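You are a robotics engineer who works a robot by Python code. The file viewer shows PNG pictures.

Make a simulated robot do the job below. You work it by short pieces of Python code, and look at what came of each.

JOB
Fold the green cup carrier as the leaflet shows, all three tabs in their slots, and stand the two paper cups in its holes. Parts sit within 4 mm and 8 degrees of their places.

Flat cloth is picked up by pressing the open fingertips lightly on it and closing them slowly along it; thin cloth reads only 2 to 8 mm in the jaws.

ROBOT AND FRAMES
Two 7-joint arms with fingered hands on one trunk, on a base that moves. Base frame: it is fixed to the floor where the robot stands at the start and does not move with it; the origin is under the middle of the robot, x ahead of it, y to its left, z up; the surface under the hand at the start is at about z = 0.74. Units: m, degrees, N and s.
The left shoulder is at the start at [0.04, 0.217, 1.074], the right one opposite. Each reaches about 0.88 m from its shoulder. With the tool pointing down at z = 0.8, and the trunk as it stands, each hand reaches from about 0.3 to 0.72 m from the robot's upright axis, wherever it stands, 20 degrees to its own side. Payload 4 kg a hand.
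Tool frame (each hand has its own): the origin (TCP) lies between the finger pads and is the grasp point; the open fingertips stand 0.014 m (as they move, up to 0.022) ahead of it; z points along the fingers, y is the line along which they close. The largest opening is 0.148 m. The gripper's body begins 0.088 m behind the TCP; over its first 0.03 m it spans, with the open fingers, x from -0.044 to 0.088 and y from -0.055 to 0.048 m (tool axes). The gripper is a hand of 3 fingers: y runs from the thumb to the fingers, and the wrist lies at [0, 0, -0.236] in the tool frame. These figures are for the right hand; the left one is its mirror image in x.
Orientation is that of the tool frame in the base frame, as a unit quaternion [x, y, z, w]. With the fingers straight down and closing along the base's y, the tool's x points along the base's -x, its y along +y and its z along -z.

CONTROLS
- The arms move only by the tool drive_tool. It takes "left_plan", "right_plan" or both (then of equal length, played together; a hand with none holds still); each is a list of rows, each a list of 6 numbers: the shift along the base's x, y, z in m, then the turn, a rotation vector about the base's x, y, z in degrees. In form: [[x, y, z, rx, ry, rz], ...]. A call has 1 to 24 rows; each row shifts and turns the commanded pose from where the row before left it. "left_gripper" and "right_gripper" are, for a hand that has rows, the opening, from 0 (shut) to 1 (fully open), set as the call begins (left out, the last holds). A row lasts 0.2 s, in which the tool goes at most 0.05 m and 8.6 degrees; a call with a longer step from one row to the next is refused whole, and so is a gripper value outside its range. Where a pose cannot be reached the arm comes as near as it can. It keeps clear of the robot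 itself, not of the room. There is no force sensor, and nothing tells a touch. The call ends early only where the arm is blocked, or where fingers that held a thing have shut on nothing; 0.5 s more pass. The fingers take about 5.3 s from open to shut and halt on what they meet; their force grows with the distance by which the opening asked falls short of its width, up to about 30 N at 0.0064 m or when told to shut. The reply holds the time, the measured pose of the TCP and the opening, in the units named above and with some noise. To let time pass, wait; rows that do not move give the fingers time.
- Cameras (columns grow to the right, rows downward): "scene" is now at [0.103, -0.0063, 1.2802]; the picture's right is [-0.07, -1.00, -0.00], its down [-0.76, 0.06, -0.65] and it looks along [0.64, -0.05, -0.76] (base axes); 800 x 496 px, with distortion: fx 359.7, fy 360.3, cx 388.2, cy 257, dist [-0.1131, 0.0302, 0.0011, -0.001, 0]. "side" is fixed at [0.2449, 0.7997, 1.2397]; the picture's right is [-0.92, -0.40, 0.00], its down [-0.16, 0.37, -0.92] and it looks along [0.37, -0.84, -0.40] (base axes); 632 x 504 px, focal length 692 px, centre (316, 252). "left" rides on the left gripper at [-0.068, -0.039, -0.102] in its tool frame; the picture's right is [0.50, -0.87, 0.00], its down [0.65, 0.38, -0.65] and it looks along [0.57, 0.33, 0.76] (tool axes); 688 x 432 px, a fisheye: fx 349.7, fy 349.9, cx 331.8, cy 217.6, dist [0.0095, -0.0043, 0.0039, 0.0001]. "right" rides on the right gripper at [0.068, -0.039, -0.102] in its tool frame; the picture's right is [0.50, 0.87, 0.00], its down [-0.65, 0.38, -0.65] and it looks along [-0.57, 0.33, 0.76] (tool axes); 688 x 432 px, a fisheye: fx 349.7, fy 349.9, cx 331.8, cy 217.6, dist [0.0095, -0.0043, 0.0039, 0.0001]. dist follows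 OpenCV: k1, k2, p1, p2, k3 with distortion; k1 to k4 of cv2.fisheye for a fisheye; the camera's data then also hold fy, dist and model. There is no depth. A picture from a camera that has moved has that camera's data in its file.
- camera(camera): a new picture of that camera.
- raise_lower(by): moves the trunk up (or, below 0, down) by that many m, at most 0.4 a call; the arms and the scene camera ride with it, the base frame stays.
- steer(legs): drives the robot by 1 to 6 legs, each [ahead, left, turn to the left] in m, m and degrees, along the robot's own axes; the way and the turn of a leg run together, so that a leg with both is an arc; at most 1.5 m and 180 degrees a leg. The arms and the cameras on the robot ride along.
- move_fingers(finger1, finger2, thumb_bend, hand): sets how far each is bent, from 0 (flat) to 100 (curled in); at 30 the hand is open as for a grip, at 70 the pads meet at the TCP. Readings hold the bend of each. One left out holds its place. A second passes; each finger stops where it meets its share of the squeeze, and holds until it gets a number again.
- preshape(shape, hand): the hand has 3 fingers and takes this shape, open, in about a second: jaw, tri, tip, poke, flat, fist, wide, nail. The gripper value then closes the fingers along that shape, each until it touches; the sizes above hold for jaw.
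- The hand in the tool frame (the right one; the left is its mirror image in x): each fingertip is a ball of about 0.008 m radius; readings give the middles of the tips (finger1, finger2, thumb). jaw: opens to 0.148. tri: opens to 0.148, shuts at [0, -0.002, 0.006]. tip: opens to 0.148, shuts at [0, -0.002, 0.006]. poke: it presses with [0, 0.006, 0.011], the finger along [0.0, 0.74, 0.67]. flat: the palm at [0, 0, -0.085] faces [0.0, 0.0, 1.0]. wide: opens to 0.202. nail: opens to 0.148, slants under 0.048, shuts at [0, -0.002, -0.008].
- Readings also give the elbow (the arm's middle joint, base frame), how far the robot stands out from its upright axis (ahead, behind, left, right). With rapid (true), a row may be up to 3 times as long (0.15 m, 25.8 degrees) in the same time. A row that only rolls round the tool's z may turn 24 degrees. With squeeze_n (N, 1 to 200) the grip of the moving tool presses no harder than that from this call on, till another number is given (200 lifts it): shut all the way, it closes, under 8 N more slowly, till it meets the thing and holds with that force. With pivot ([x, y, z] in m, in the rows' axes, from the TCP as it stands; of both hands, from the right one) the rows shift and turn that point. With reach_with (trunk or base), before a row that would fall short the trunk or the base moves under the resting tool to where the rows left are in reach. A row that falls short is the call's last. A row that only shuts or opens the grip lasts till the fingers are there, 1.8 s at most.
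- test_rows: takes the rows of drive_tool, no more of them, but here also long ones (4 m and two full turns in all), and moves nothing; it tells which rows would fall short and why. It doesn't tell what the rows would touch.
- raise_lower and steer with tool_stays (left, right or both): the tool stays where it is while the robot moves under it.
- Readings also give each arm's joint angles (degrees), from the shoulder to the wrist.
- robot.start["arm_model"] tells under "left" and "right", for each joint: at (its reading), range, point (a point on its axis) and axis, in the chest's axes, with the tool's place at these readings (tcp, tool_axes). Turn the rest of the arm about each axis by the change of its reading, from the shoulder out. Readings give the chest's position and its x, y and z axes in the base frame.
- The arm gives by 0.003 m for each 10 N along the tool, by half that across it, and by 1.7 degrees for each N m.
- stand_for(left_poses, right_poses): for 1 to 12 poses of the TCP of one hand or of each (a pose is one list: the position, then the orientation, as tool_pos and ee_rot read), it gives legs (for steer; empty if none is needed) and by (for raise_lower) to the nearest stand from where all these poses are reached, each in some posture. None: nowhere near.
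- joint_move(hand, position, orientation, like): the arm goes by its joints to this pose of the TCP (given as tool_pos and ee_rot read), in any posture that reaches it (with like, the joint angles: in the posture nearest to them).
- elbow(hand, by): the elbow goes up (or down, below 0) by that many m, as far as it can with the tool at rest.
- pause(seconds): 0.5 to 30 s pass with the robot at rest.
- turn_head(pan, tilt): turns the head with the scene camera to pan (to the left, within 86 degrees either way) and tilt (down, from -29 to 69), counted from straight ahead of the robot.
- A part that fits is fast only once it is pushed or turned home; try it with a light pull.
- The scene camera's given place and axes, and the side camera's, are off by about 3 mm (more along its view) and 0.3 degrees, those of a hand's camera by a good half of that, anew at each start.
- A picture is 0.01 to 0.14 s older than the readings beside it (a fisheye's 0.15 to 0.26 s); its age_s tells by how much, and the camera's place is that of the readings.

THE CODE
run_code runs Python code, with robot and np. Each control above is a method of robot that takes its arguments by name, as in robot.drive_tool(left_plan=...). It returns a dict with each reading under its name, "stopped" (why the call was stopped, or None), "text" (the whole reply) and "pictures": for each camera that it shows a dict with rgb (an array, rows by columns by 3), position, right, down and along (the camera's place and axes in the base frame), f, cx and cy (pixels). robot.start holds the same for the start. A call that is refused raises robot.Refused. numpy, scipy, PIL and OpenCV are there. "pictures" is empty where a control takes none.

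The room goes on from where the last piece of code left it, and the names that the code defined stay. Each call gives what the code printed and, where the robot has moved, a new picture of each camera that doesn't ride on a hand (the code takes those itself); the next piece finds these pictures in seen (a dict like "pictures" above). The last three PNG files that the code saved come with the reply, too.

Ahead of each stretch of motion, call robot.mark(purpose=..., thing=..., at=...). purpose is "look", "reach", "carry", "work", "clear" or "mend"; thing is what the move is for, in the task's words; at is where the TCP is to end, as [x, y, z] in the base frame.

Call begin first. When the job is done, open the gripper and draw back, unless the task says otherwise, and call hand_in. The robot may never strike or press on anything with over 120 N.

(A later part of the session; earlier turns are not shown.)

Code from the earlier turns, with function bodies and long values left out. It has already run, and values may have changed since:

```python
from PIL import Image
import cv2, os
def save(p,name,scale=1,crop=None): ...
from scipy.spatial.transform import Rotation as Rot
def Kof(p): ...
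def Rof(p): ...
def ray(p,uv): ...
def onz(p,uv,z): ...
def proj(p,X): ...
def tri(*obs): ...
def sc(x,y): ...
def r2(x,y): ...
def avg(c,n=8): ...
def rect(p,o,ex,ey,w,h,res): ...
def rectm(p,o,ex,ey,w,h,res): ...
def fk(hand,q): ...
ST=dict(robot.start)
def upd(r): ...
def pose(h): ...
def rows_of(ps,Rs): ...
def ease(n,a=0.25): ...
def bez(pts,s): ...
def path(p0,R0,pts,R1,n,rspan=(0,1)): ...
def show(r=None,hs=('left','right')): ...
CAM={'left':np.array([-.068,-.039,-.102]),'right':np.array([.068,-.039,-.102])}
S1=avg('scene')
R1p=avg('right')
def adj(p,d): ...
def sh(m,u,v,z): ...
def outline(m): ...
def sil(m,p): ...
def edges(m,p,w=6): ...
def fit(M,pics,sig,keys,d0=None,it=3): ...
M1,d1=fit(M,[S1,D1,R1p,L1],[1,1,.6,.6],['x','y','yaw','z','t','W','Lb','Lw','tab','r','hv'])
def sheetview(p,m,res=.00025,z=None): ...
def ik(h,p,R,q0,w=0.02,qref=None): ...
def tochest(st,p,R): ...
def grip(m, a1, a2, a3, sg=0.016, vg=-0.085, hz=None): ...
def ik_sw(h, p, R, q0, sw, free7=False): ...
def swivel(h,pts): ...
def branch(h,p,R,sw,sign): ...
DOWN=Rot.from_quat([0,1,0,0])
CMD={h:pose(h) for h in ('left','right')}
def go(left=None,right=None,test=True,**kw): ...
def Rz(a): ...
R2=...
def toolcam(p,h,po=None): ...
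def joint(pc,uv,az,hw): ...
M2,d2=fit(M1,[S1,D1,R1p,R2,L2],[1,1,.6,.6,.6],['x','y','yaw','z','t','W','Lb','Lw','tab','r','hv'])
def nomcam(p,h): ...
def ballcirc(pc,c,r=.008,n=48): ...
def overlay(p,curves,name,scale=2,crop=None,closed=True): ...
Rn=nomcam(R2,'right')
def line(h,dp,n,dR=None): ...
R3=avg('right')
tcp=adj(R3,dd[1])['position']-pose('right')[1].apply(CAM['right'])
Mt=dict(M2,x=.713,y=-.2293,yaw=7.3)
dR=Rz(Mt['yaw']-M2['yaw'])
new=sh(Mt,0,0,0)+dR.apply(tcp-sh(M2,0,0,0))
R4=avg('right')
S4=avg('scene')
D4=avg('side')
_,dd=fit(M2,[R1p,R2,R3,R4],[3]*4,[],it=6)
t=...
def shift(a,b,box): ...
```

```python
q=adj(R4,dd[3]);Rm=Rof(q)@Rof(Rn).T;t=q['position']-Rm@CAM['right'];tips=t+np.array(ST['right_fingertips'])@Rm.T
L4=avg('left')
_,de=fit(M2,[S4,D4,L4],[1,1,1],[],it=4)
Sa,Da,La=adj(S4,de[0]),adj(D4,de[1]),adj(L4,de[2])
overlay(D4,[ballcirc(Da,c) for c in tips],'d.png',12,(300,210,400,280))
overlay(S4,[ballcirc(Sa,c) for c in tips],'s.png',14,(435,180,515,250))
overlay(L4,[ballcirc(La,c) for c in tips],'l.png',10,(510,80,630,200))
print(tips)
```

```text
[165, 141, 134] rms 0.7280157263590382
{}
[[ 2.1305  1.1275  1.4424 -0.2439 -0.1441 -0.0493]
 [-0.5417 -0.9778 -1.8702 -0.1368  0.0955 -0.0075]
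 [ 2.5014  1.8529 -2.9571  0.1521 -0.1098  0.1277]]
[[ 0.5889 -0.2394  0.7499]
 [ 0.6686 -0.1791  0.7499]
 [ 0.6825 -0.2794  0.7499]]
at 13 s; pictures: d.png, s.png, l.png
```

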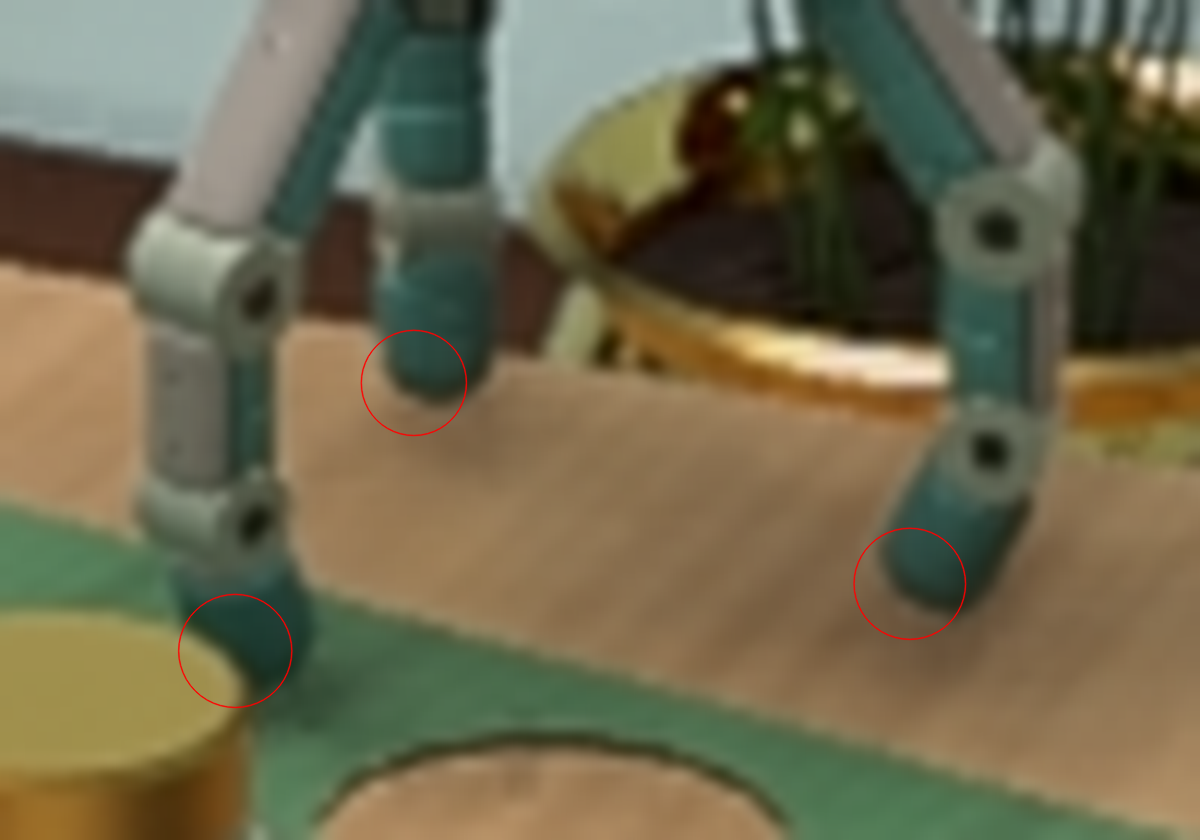

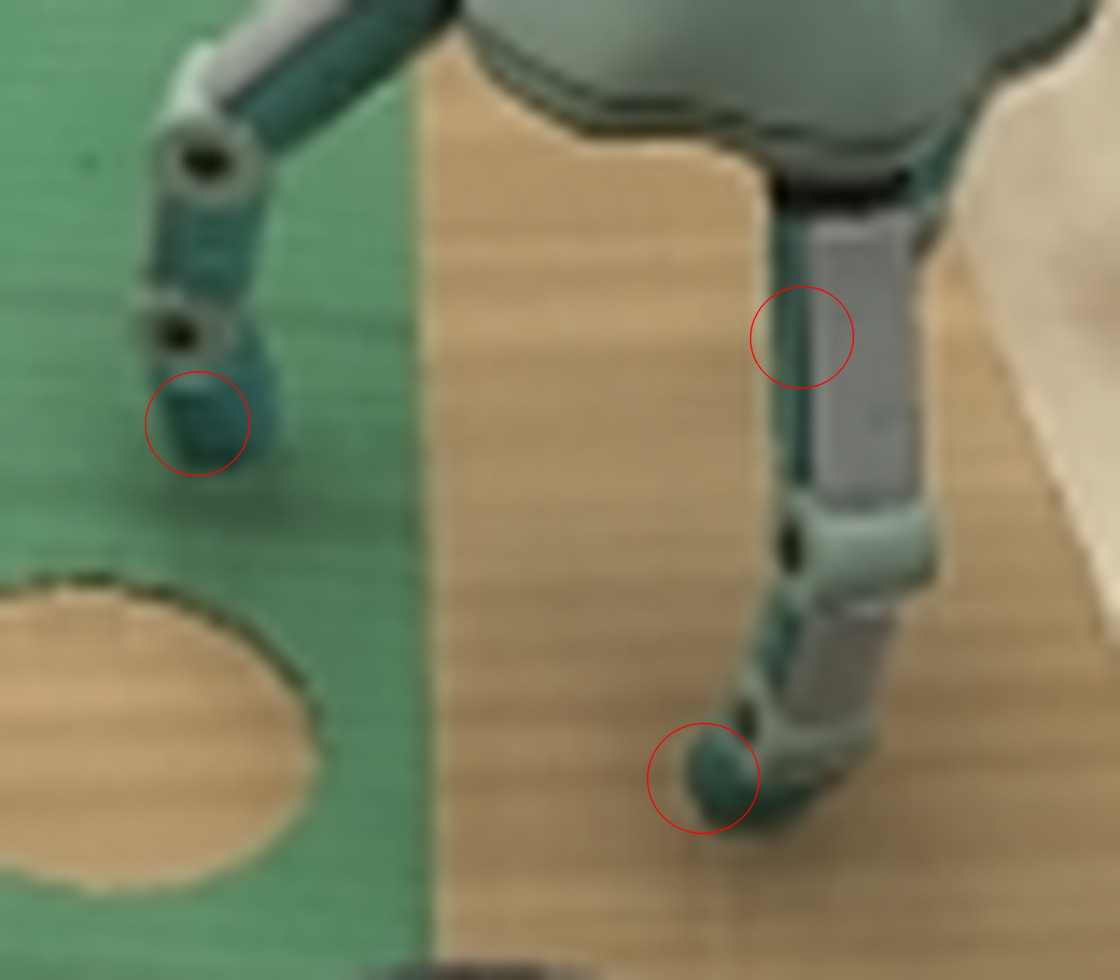

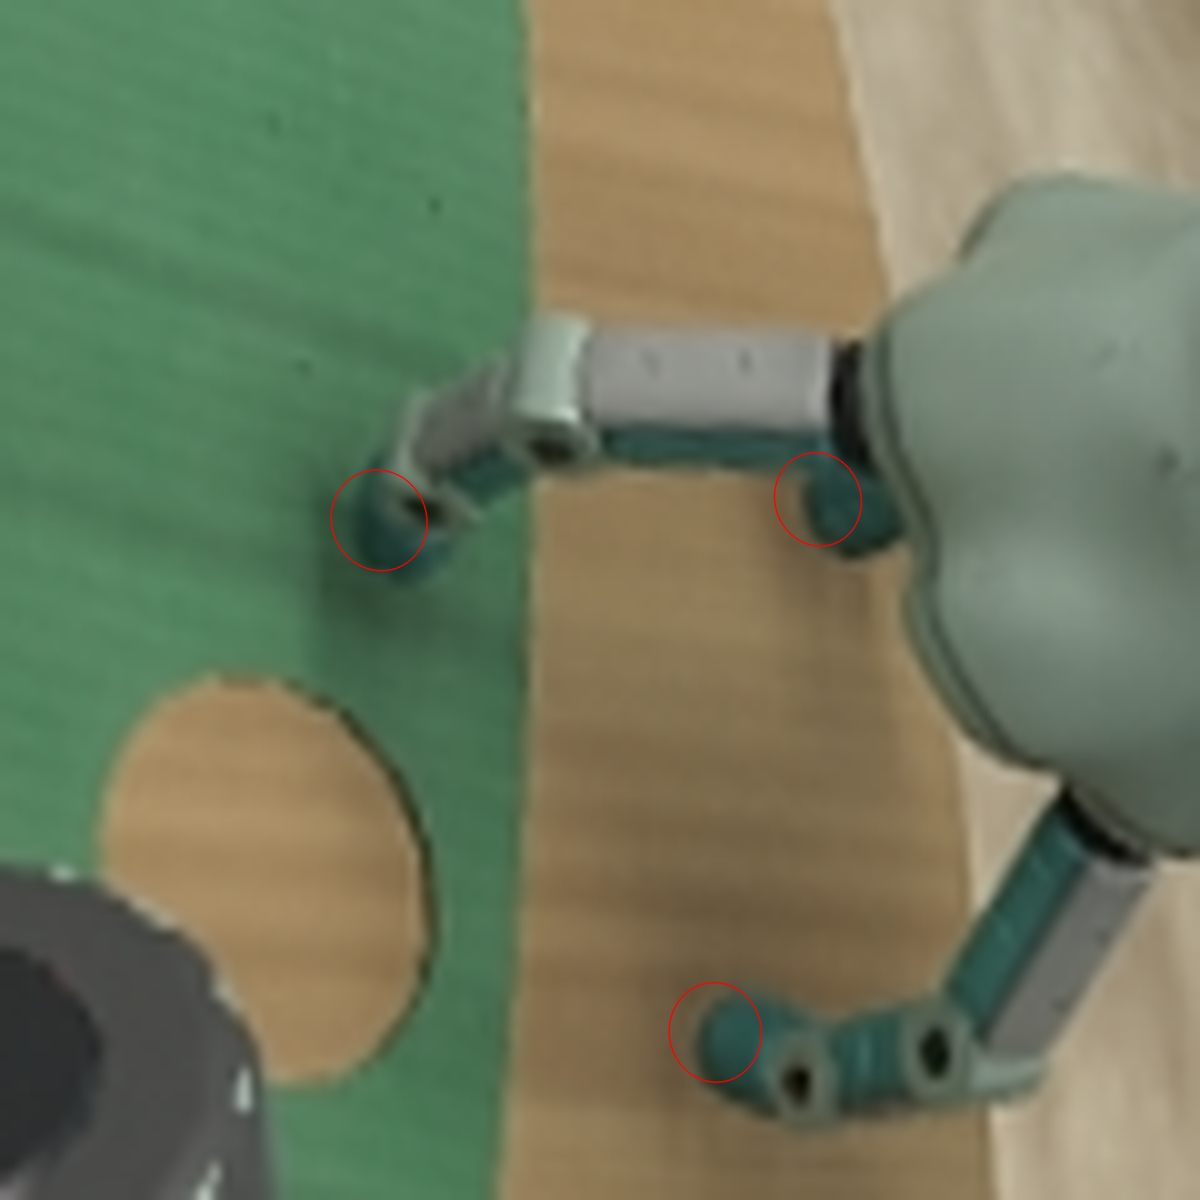

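```python
def z_(o,k,x,y): return (o[0]+(x+.5)/k-.5,o[1]+(y+.5)/k-.5)
dD=lambda x,y:(Da,z_((300,210),12,x,y));dS=lambda x,y:(Sa,z_((435,180),14,x,y));dL=lambda x,y:(La,z_((510,80),10,x,y))
print('f1 mid',tri(dD(997,230),dS(792,548),dL(935,1053)),'dist',tri(dD(989,452),dS(745,718),dL(799,1079)))
print('f2 mid',tri(dD(257,300),dS(205,161),dL(548,438)),'dist',tri(dD(253,524),dS(176,335),dL(426,513)))
p,R=CMD['right'];pe=np.array([.6515,-.115,p[2]-.0065]);print(p,pe)
t=path(p,R,[p+[0,.02,.02],pe+[0,0,.04],pe],Rz(19)*DOWN,12,(0,.85))
robot.mark(purpose='mend',thing='green cup carrier',at=pe.tolist())
r=go(right=t)
R5=avg('right');D5=avg('side');S5=avg('scene')
def camtcp(p,h,M,it=5):
    _,dd=fit(M,[p],[3],[],it=it);q=adj(p,dd[0]);Rm=Rof(q)@Rof(nomcam(p,h)).T;t=q['position']-Rm@CAM[h];print('tcp',t,'tool z',Rm[:,2]);return t,Rm,q
t5,Rm,_=camtcp(R5,'right',M2)
print([shift(R2,R5,b) for b in [(143,108,173,129),(507,98,537,118)]])
overlay(D5,[ballcirc(Da,c) for c in t5+np.array(ST['right_fingertips'])@Rm.T],'d.png',10,(260,220,380,300))
```

```text
f1 mid (array([ 0.577 , -0.2367,  0.8074]), [0.0002, 0.0005, 0.0006]) dist (array([ 0.5777, -0.2376,  0.7733]), [0.0005, 0.0006, 0.0005])
f2 mid (array([ 0.6629, -0.1719,  0.807 ]), [0.0006, 0.0002, 0.0007]) dist (array([ 0.6624, -0.1715,  0.7736]), [0.0002, 0.0003, 0.0004])
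[ 0.648  -0.2379  0.7568] [ 0.6515 -0.115   0.7503]
stopped: None clock 15.5
right [0.6504, -0.1132, 0.7573] [-0.163, 0.987, 0.004, 0.0] w 0.0995 bend [43.0, 43.0, 43.0] 
  tips [[0.0505, 0.0292, 0.0066], [-0.0495, 0.0289, 0.0065], [0.0009, -0.0574, 0.0054]] 
  q [82.6, 9.4, -89.9, 43.7, -125.2, 100.8, 74.5] elbow [0.402, -0.2483, 1.0271]
  err right [-1.1  1.8  7. ] [ 0.45  0.08 -0.24]
[88] rms 0.709964193748512
{}
[[ 0.0301  1.1821  3.2551  0.147  -0.1056 -0.0701]]
tcp [ 0.6528 -0.111   0.7553] tool z [-0.0014  0.0026 -1.    ]
[array([-0.51, -0.41]), array([ 1.36, -0.45])]
at 16 s; pictures: scene, side, d.png
```

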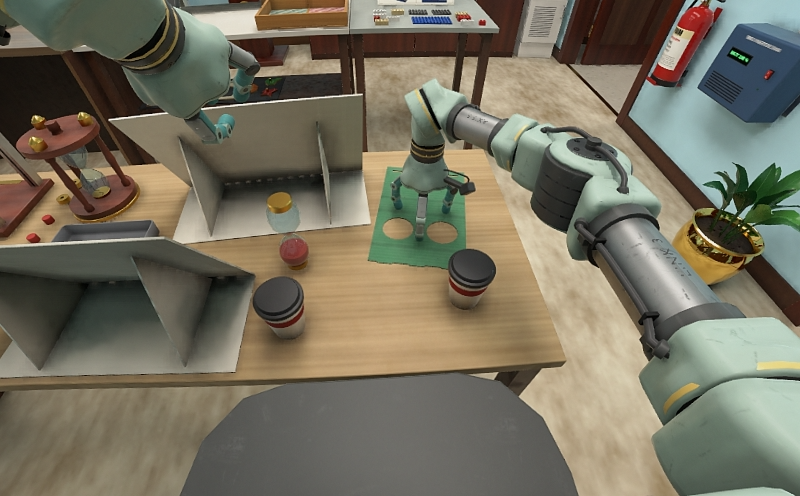

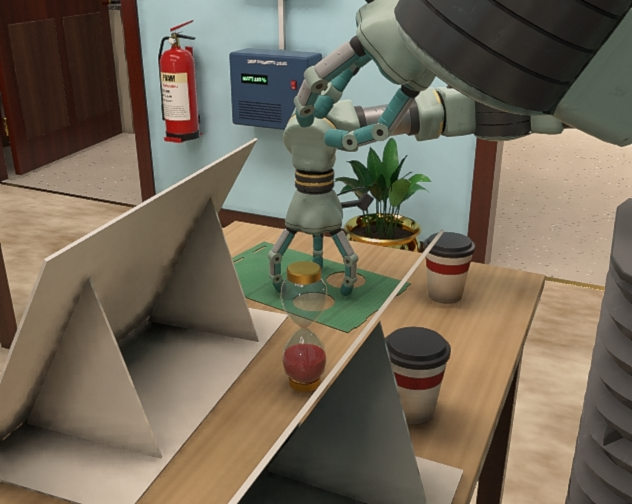

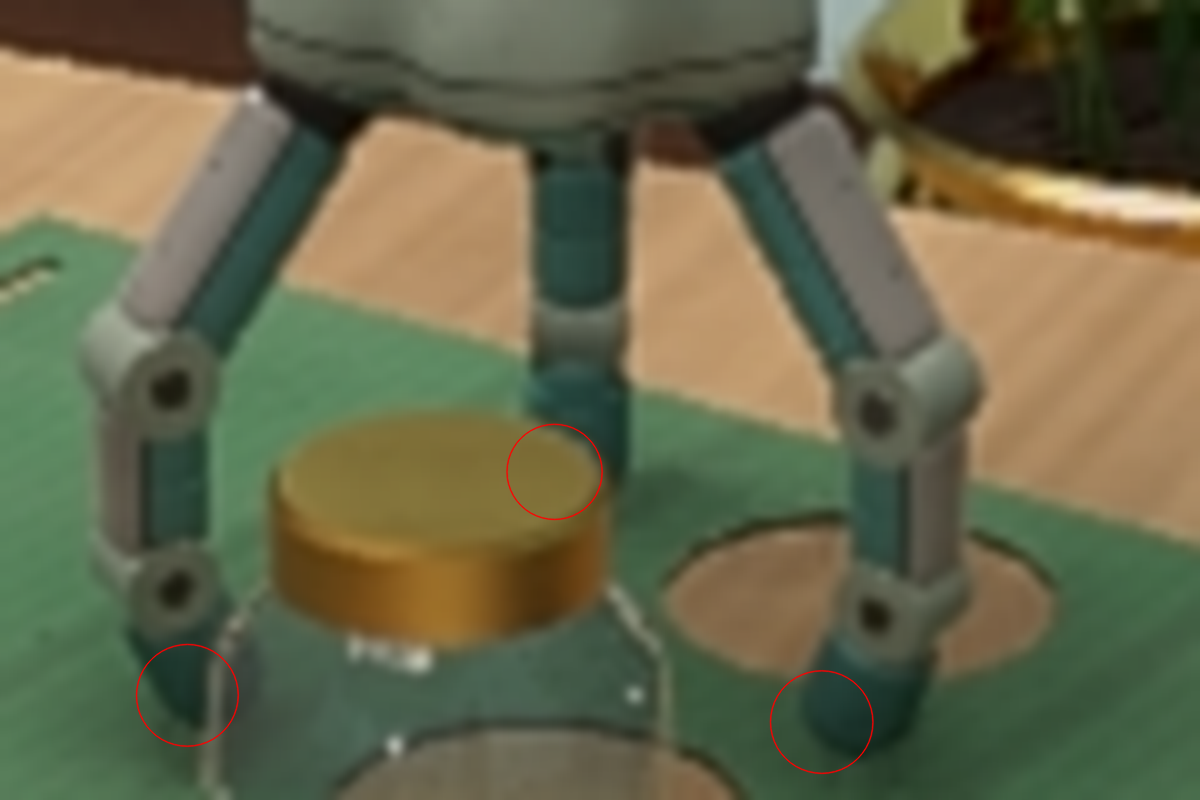

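```python
tcp=t5+[-.002,-.002,0]
new=sh(Mt,0,0,0)+dR.apply(tcp-sh(M2,0,0,0));dp=new-tcp;print(dp)
robot.mark(purpose='work',thing='green cup carrier',at=(CMD['right'][0]+dp).tolist())
r=go(right=line('right',dp*.2+[0,0,.002],5,Rz(18.5*.2)))
Rx=avg('right',3);s=shift(R5,Rx,(360,145,500,275));print('hole shift in hand picture',s)
if np.abs(s).max()<10:
    r=go(right=line('right',dp*.8,12,Rz(18.5*.8)))
R6=avg('right');S6=avg('scene');D6=avg('side');L6=avg('left');save(R6,'r.png',2)
```

```text
[-0.0015 -0.122   0.    ]
stopped: None clock 17.2
right [0.6501, -0.1356, 0.7566] [-0.197, 0.98, 0.005, 0.0] w 0.1023 bend [42.0, 43.0, 42.0] 
  tips [[0.0507, 0.0301, 0.0062], [-0.051, 0.0289, 0.0054], [-0.0002, -0.0594, 0.0058]] 
  q [81.8, 12.7, -87.4, 46.4, -127.7, 102.1, 69.3] elbow [0.3978, -0.27, 1.0221]
  err right [-1.1  3.8  4.3] [0.56 0.11 0.03]
hole shift in hand picture [4.43 4.93]
stopped: stopped in row 12 (right hand): the held thing left the tool; the commanded pose is now the measured one clock 21.2
right [0.6496, -0.2337, 0.7563] [-0.321, 0.947, 0.005, 0.004] w 0.0993 bend [43.0, 44.0, 43.0] 
  tips [[0.0497, 0.0286, 0.0057], [-0.0488, 0.0291, 0.0056], [-0.0003, -0.0581, 0.0063]] 
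  q [82.4, 23.4, -89.3, 49.9, -124.1, 99.8, 48.7] elbow [0.3879, -0.3317, 1.0278]
  err right [-0.4  3.3  4. ] [ 0.69 -0.25 -0.05]
at 21 s; pictures: scene, side, r.png
```

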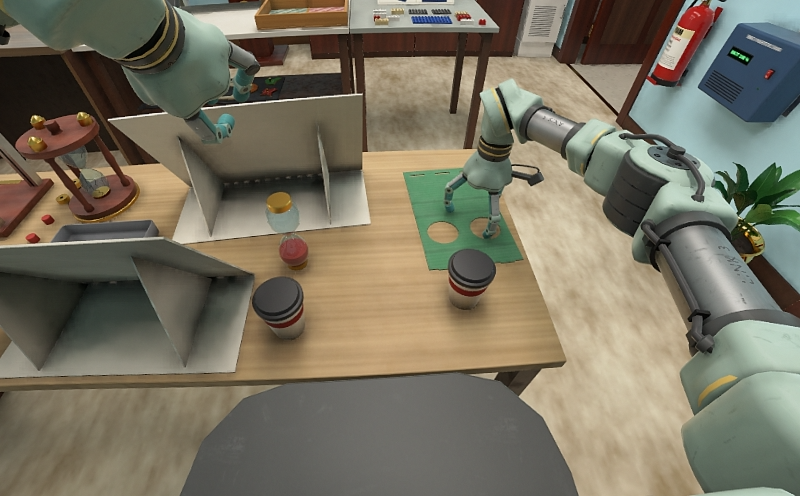

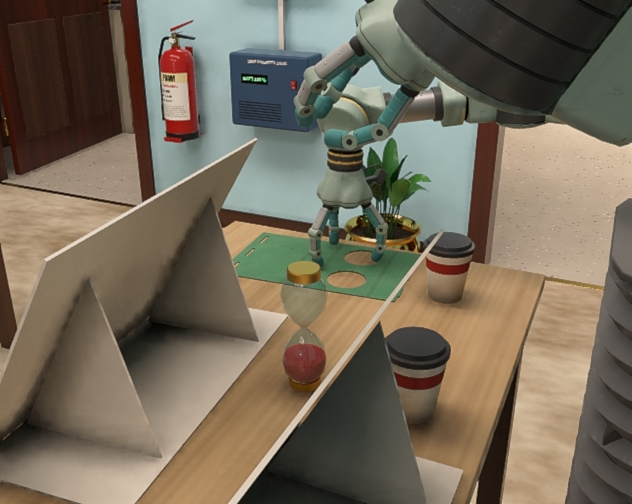

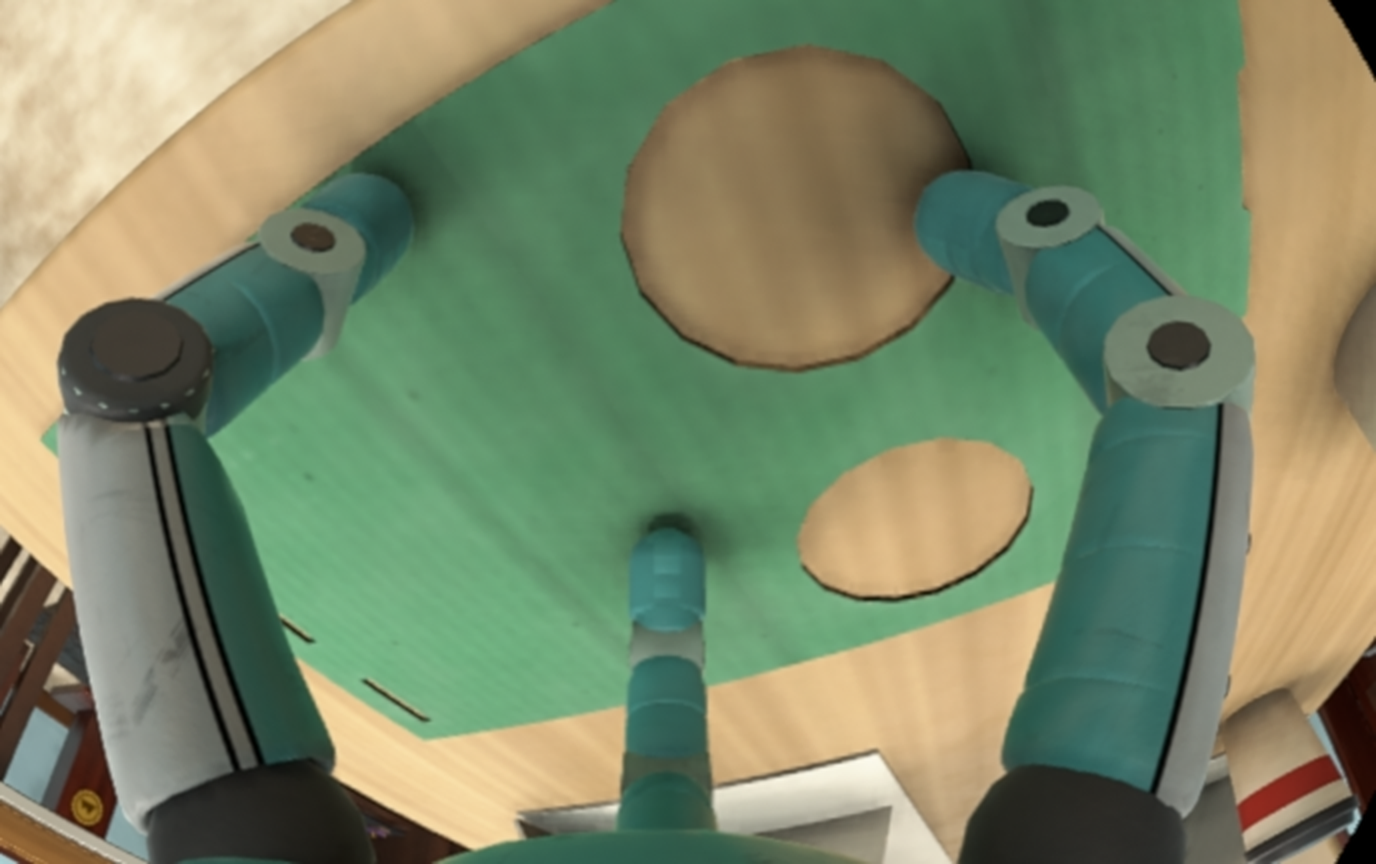

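```python
S6a=adj(S6,de[0]);D6a=adj(D6,de[1])
a,b=onz(S6a,(403,172),.743),onz(S6a,(429,270),.741);print(a,b)
yaw=np.degrees(np.arctan2(*(a-b)[[1,0]]));M3=dict(M2,yaw=yaw,x=0,y=0);o=a-sh(M3,M2['Lb'],.095,0);M3.update(x=o[0],y=o[1])
M3,d3=fit(M3,[S6,D6,L6],[.2,.02,.6],['x','y','yaw'],d0=de,it=4)
t6,Rm6,R6a=camtcp(R6,'right',M3)
def tosh(m,X): return Rz(-m['yaw']).apply(np.array(X)-sh(m,0,0,0))
tips=t6+[-.0025,-.0025,.003]+np.array(ST['right_fingertips'])@Rm6.T;print(tosh(M3,tips))
print('edge',[onz(R6a,r2(*uv),.7405) for uv in [(350,2),(175,133),(2,303)]])
Image.fromarray(rect(adj(S6,d3[0]),(0.95,0.0,M1['z']),(0,-1,0),(-1,0,0),700,1100,.0006)).save('top.png')
```

```text
[ 0.8177 -0.0949  0.743 ] [ 0.5147 -0.1143  0.741 ]
[125, 125, 121] rms 0.7184749063555433
{'x': (0.7088, 0.0002), 'y': (-0.1962, 0.0003), 'yaw': (3.8708, 0.0539)}
[[ 2.3659  1.0973  1.6858 -0.2451 -0.1366 -0.0924]
 [-0.542  -0.9777 -1.8787 -0.1371  0.0958 -0.0071]
 [ 4.0541  1.3291 -4.4739  0.0694 -0.2901  0.1071]]
[84] rms 0.6501413584517216
{}
[[ 1.0928  0.4803  3.514  -0.01   -0.1723 -0.0548]]
tcp [ 0.6514 -0.2312  0.7548] tool z [ 0.0057  0.0136 -0.9999]
[[-0.1195 -0.0367  0.0111]
 [-0.0376  0.0179  0.0125]
 [-0.03   -0.0816  0.0105]]
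edge [array([ 0.6706, -0.3173,  0.7405]), array([ 0.7161, -0.3177,  0.7405]), array([ 0.8007, -0.3196,  0.7405])]
at 21 s; pictures: top.png
```

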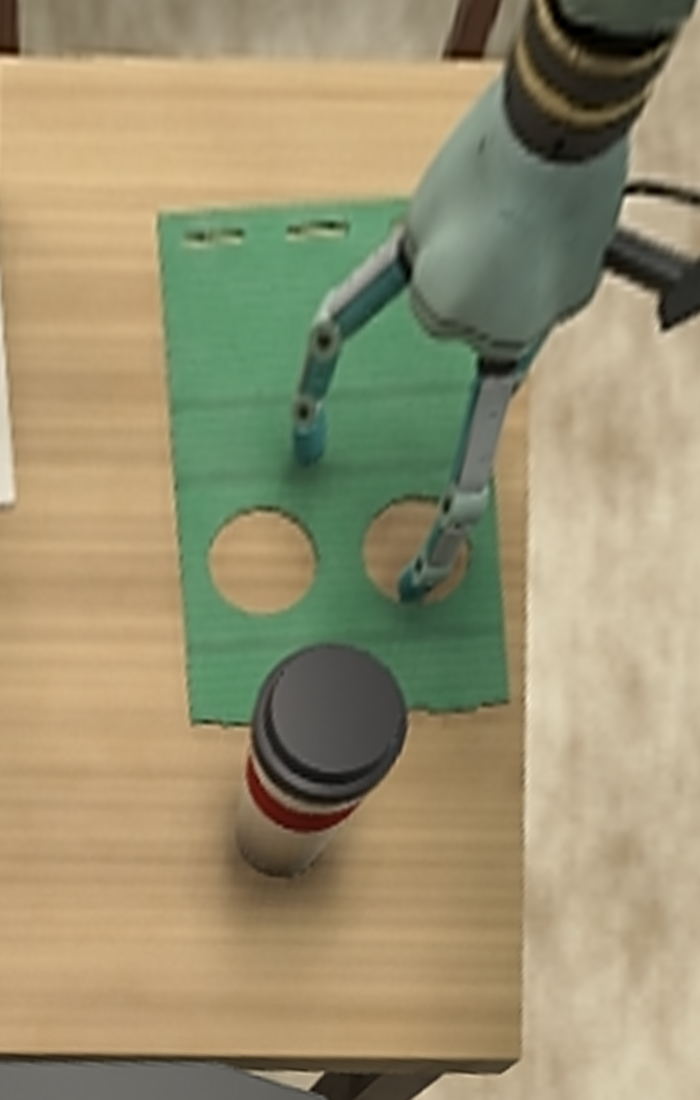

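```python
CMD['right']=pose('right')
fix=Rot.from_rotvec([-.7,.25,0],degrees=True)
p,R=CMD['right']
t=path(p,R,[p+[0,0,-.004],p+[0,0,-.0035],p+[0,-.03,-.0035]],Rz(3)*fix*R,10)
robot.mark(purpose='work',thing='green cup carrier',at=(p+[0,-.04,0]).tolist())
r=go(right=t)
def sheetpose(M,guess):
    S_=avg('scene',4);D_=avg('side',4);best=None
    for g in guess:
        m=dict(M,y=M['y']+g[0],yaw=M['yaw']+g[1]);n=len(edges(m,adj(S_,de[0]),2))
        if best is None or n>best[0]: best=(n,m)
    return fit(best[1],[S_,D_],[.1,.02],['x','y','yaw'],d0=de[:2],it=4)[0]
M4=sheetpose(M3,[(y,a) for y in np.arange(-.032,.001,.004) for a in (0,1.5,3)])
print(sh(M4,-.124,-.095,0));R7=avg('right');save(R7,'r.png',2)
```

```text
stopped: None clock 23.3
right [0.6496, -0.2619, 0.7556] [-0.343, 0.939, 0.004, 0.004] w 0.1003 bend [43.0, 43.0, 42.0] 
  tips [[0.0497, 0.0286, 0.0057], [-0.0493, 0.0286, 0.0048], [-0.0007, -0.0582, 0.0061]] 
  q [82.5, 25.5, -89.8, 48.8, -123.1, 99.2, 43.0] elbow [0.3836, -0.349, 1.0273]
  err right [0.  1.8 2.8] [ 0.6  -0.27 -0.32]
[136, 122] rms 0.8881331454716345
{'x': (0.7079, 0.0002), 'y': (-0.2082, 0.0003), 'yaw': (4.5825, 0.0488)}
[[ 2.2224  1.0463  1.6577 -0.2411 -0.1407 -0.0632]
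 [-0.5385 -0.9725 -1.8776 -0.1379  0.0965 -0.007 ]]
[ 0.5919 -0.3128  0.7405]
at 23 s; pictures: scene, side, r.png
```

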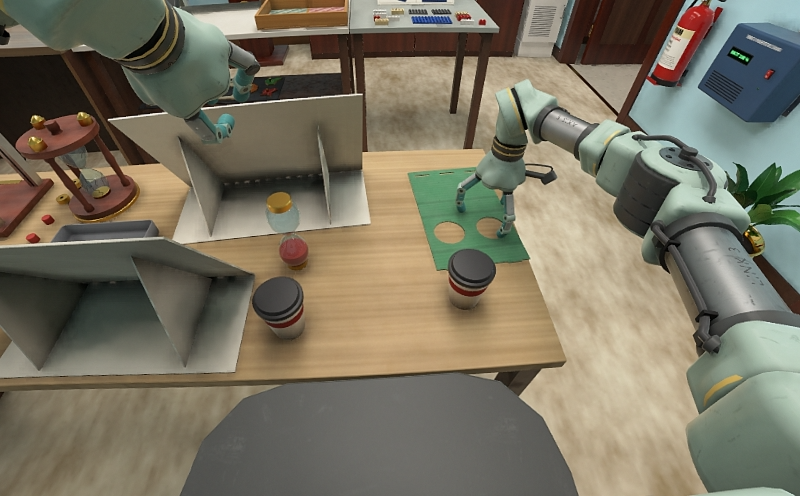

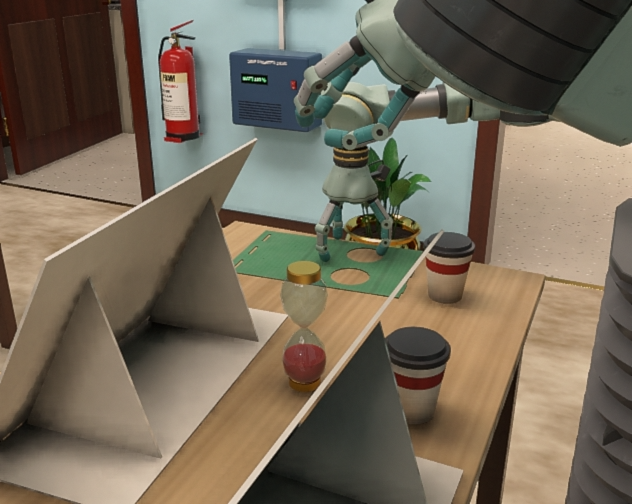

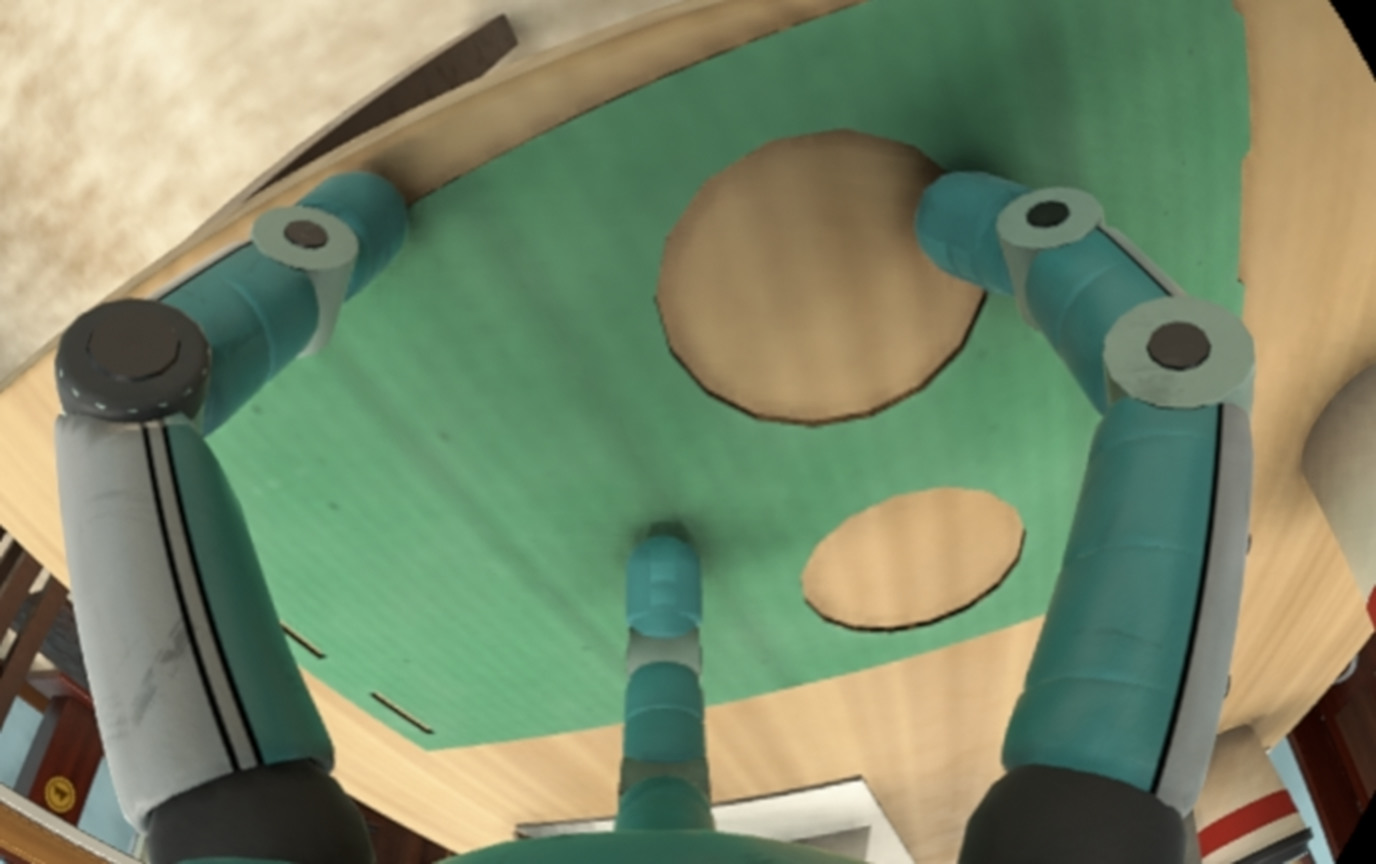

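```python
BIAS={'right':np.array([0,0,0.]),'left':np.array([-1.3,1.5,1.])*1e-3}
def cat(*ts): return np.vstack([ts[0][0]]+[t[0][1:] for t in ts[1:]]),sum([list(t[1][1:]) for t in ts[1:]],list(ts[0][1]))
def via_point(t,off): return np.array([p-R.apply(off) for p,R in zip(*t)]),t[1]
f1=np.array([0.0505,0.0292,0.0062])
p,R=CMD['right'];a=p+R.apply(f1);print(tosh(M4,a))
e=R.apply([.866,.5,0]);Rn_=Rot.from_rotvec(np.cross([0,0,1],e)*np.radians(5))*R
hc=sh(M4,-.095,-.046,.0075);dn=np.array([-np.sin(np.radians(12)),-np.cos(np.radians(12)),0])
b=hc+dn*.019;c=hc+dn*(.0262+.0255)
t=via_point(cat(path(a,R,[a+[0,.002,.009],b+[-.004,.006,.003],b],Rn_,6,(0,.7)),path(b,Rn_,[c],Rn_,8)),f1)
for pp,RR in zip(*t): print((pp+RR.apply(ST['right_fingertips'])).ravel())
robot.mark(purpose='work',thing='green cup carrier',at=t[0][-1].tolist())
r=go(right=t)
M5=sheetpose(M4,[(y,a) for y in np.arange(-.028,.001,.004) for a in (0,1.5,3,4.5,6)])
print(sh(M5,-.124,-.095,0));R8=avg('right');save(R8,'r.png',2)
```

```text
[-0.1206 -0.0566  0.0061]
[ 0.5932 -0.2742  0.7471  0.6686 -0.21    0.748   0.6879 -0.3075  0.7467]
[ 0.5935 -0.2738  0.7489  0.6688 -0.2096  0.7506  0.6882 -0.3072  0.7493]
[ 0.5977 -0.2735  0.7522  0.6729 -0.2093  0.7561  0.6923 -0.3069  0.7549]
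[ 0.6031 -0.2744  0.7523  0.6783 -0.2102  0.7585  0.6977 -0.3078  0.7573]
[ 0.6083 -0.2761  0.7511  0.6833 -0.2119  0.7595  0.7027 -0.3095  0.7583]
[ 0.6128 -0.2788  0.7493  0.6877 -0.2147  0.7577  0.7072 -0.3123  0.7565]
[ 0.6139 -0.2801  0.7486  0.6889 -0.216   0.757   0.7083 -0.3136  0.7558]
[ 0.6136 -0.2815  0.7486  0.6886 -0.2173  0.757   0.708  -0.3149  0.7558]
[ 0.6128 -0.2855  0.7486  0.6877 -0.2213  0.757   0.7072 -0.3189  0.7558]
[ 0.6117 -0.2908  0.7486  0.6866 -0.2267  0.757   0.706  -0.3242  0.7558]
[ 0.6105 -0.2961  0.7486  0.6855 -0.232   0.757   0.7049 -0.3295  0.7558]
[ 0.6094 -0.3015  0.7486  0.6843 -0.2373  0.757   0.7038 -0.3349  0.7558]
[ 0.6083 -0.3068  0.7486  0.6832 -0.2426  0.757   0.7026 -0.3402  0.7558]
[ 0.6074 -0.3108  0.7486  0.6824 -0.2466  0.757   0.7018 -0.3442  0.7558]
[ 0.6071 -0.3121  0.7486  0.6821 -0.248   0.757   0.7015 -0.3455  0.7558]
stopped: stopped in row 4 (right hand): the held thing left the tool; the commanded pose is now the measured one clock 24.5
right [0.662, -0.2659, 0.7634] [-0.344, 0.938, -0.006, 0.037] w 0.0998 bend [43.0, 43.0, 43.0] 
  tips [[0.0497, 0.0286, 0.0057], [-0.0499, 0.0287, 0.0056], [-0.0007, -0.0582, 0.0061]] 
  q [82.5, 27.2, -88.4, 51.7, -124.2, 95.8, 45.4] elbow [0.3763, -0.3584, 1.028]
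  err right [-0.8 35.9  4.1] [-0.07  0.7  -0.17]
[137, 121] rms 0.8719483043757792
{'x': (0.7077, 0.0002), 'y': (-0.209, 0.0003), 'yaw': (4.6462, 0.0485)}
[[ 2.3156  1.0495  1.5644 -0.2387 -0.1289 -0.0624]
 [-0.5415 -0.9678 -1.879  -0.1385  0.0959 -0.0068]]
[ 0.5918 -0.3137  0.7405]
at 25 s; pictures: scene, side, r.png
```

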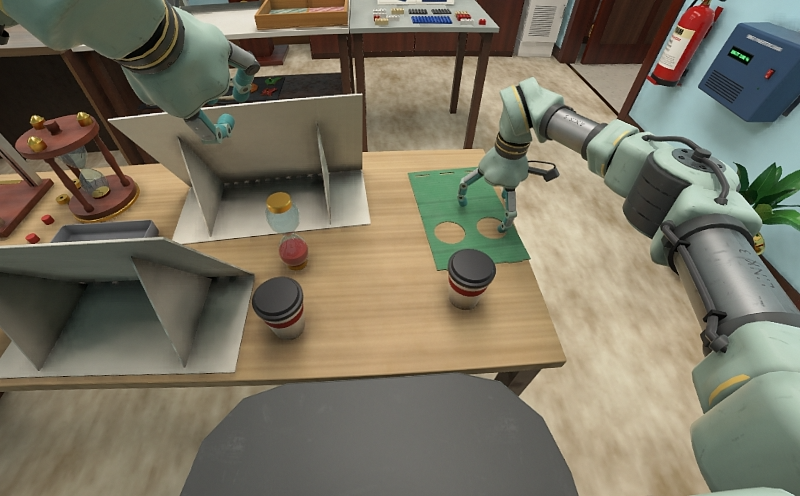

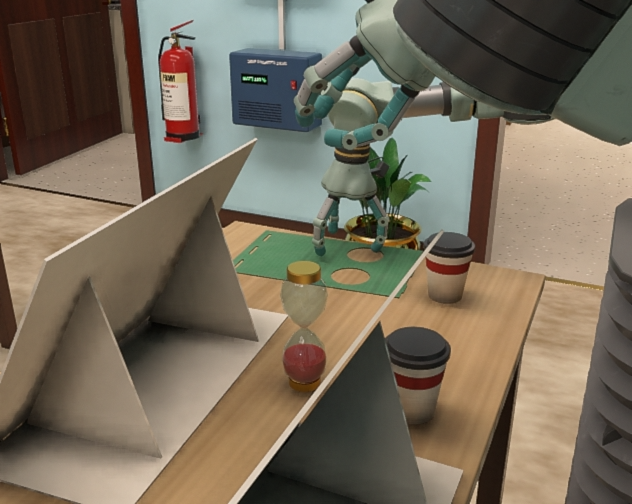

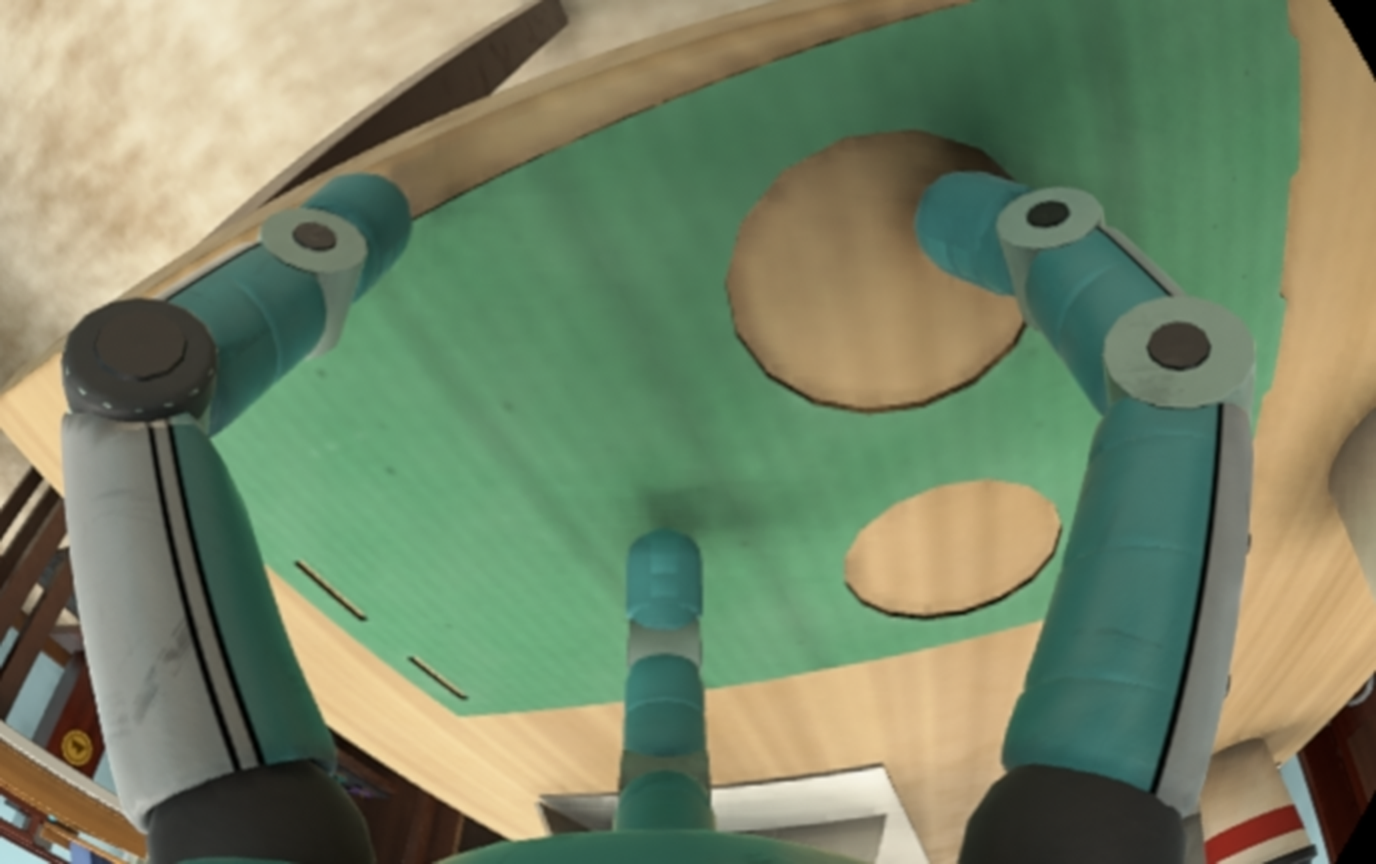

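```python
_go=go
def go(left=None,right=None,**kw):
    r=_go(left,right,**kw)
    if r and r['stopped']:
        for h,t in (('left',left),('right',right)):
            if t is not None: CMD[h]=pose(h)
    return r
CMD['right']=pose('right');p,R=CMD['right'];a=p+R.apply(f1)
hc=sh(M5,-.095,-.046,.0068);b=hc+dn*.019;c=hc+dn*(.0262+.025)
t=via_point(cat(path(a,R,[b],Rn_,3),path(b,Rn_,[c],Rn_,8)),f1)
robot.mark(purpose='work',thing='green cup carrier',at=t[0][-1].tolist())
r=go(right=t)
M6=sheetpose(M5,[(y,a) for y in np.arange(-.028,.001,.004) for a in (0,1.5,3,4.5,6)])
print(sh(M6,-.124,-.095,0));R8=avg('right');save(R8,'r.png',2)
```

```text
stopped: None clock 27.1
right [0.6633, -0.2995, 0.7604] [-0.344, 0.938, -0.006, 0.04] w 0.1002 bend [44.0, 43.0, 43.0] 
  tips [[0.0494, 0.0283, 0.0062], [-0.0499, 0.0287, 0.0056], [-0.0007, -0.0582, 0.0061]] 
  q [82.2, 29.5, -88.3, 49.5, -123.1, 94.7, 41.4] elbow [0.3705, -0.3705, 1.0304]
  err right [0.6 2.7 1.8] [ 0.05  0.38 -0.16]
[153, 119] rms 0.7148417993788646
{'x': (0.6995, 0.0002), 'y': (-0.2255, 0.0003), 'yaw': (8.1516, 0.0496)}
[[ 2.2617  1.0863  1.3829 -0.2404 -0.1356 -0.0555]
 [-0.5438 -0.971  -1.8743 -0.1382  0.0953 -0.0068]]
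[ 0.5902 -0.3372  0.7405]
at 27 s; pictures: scene, side, r.png
```

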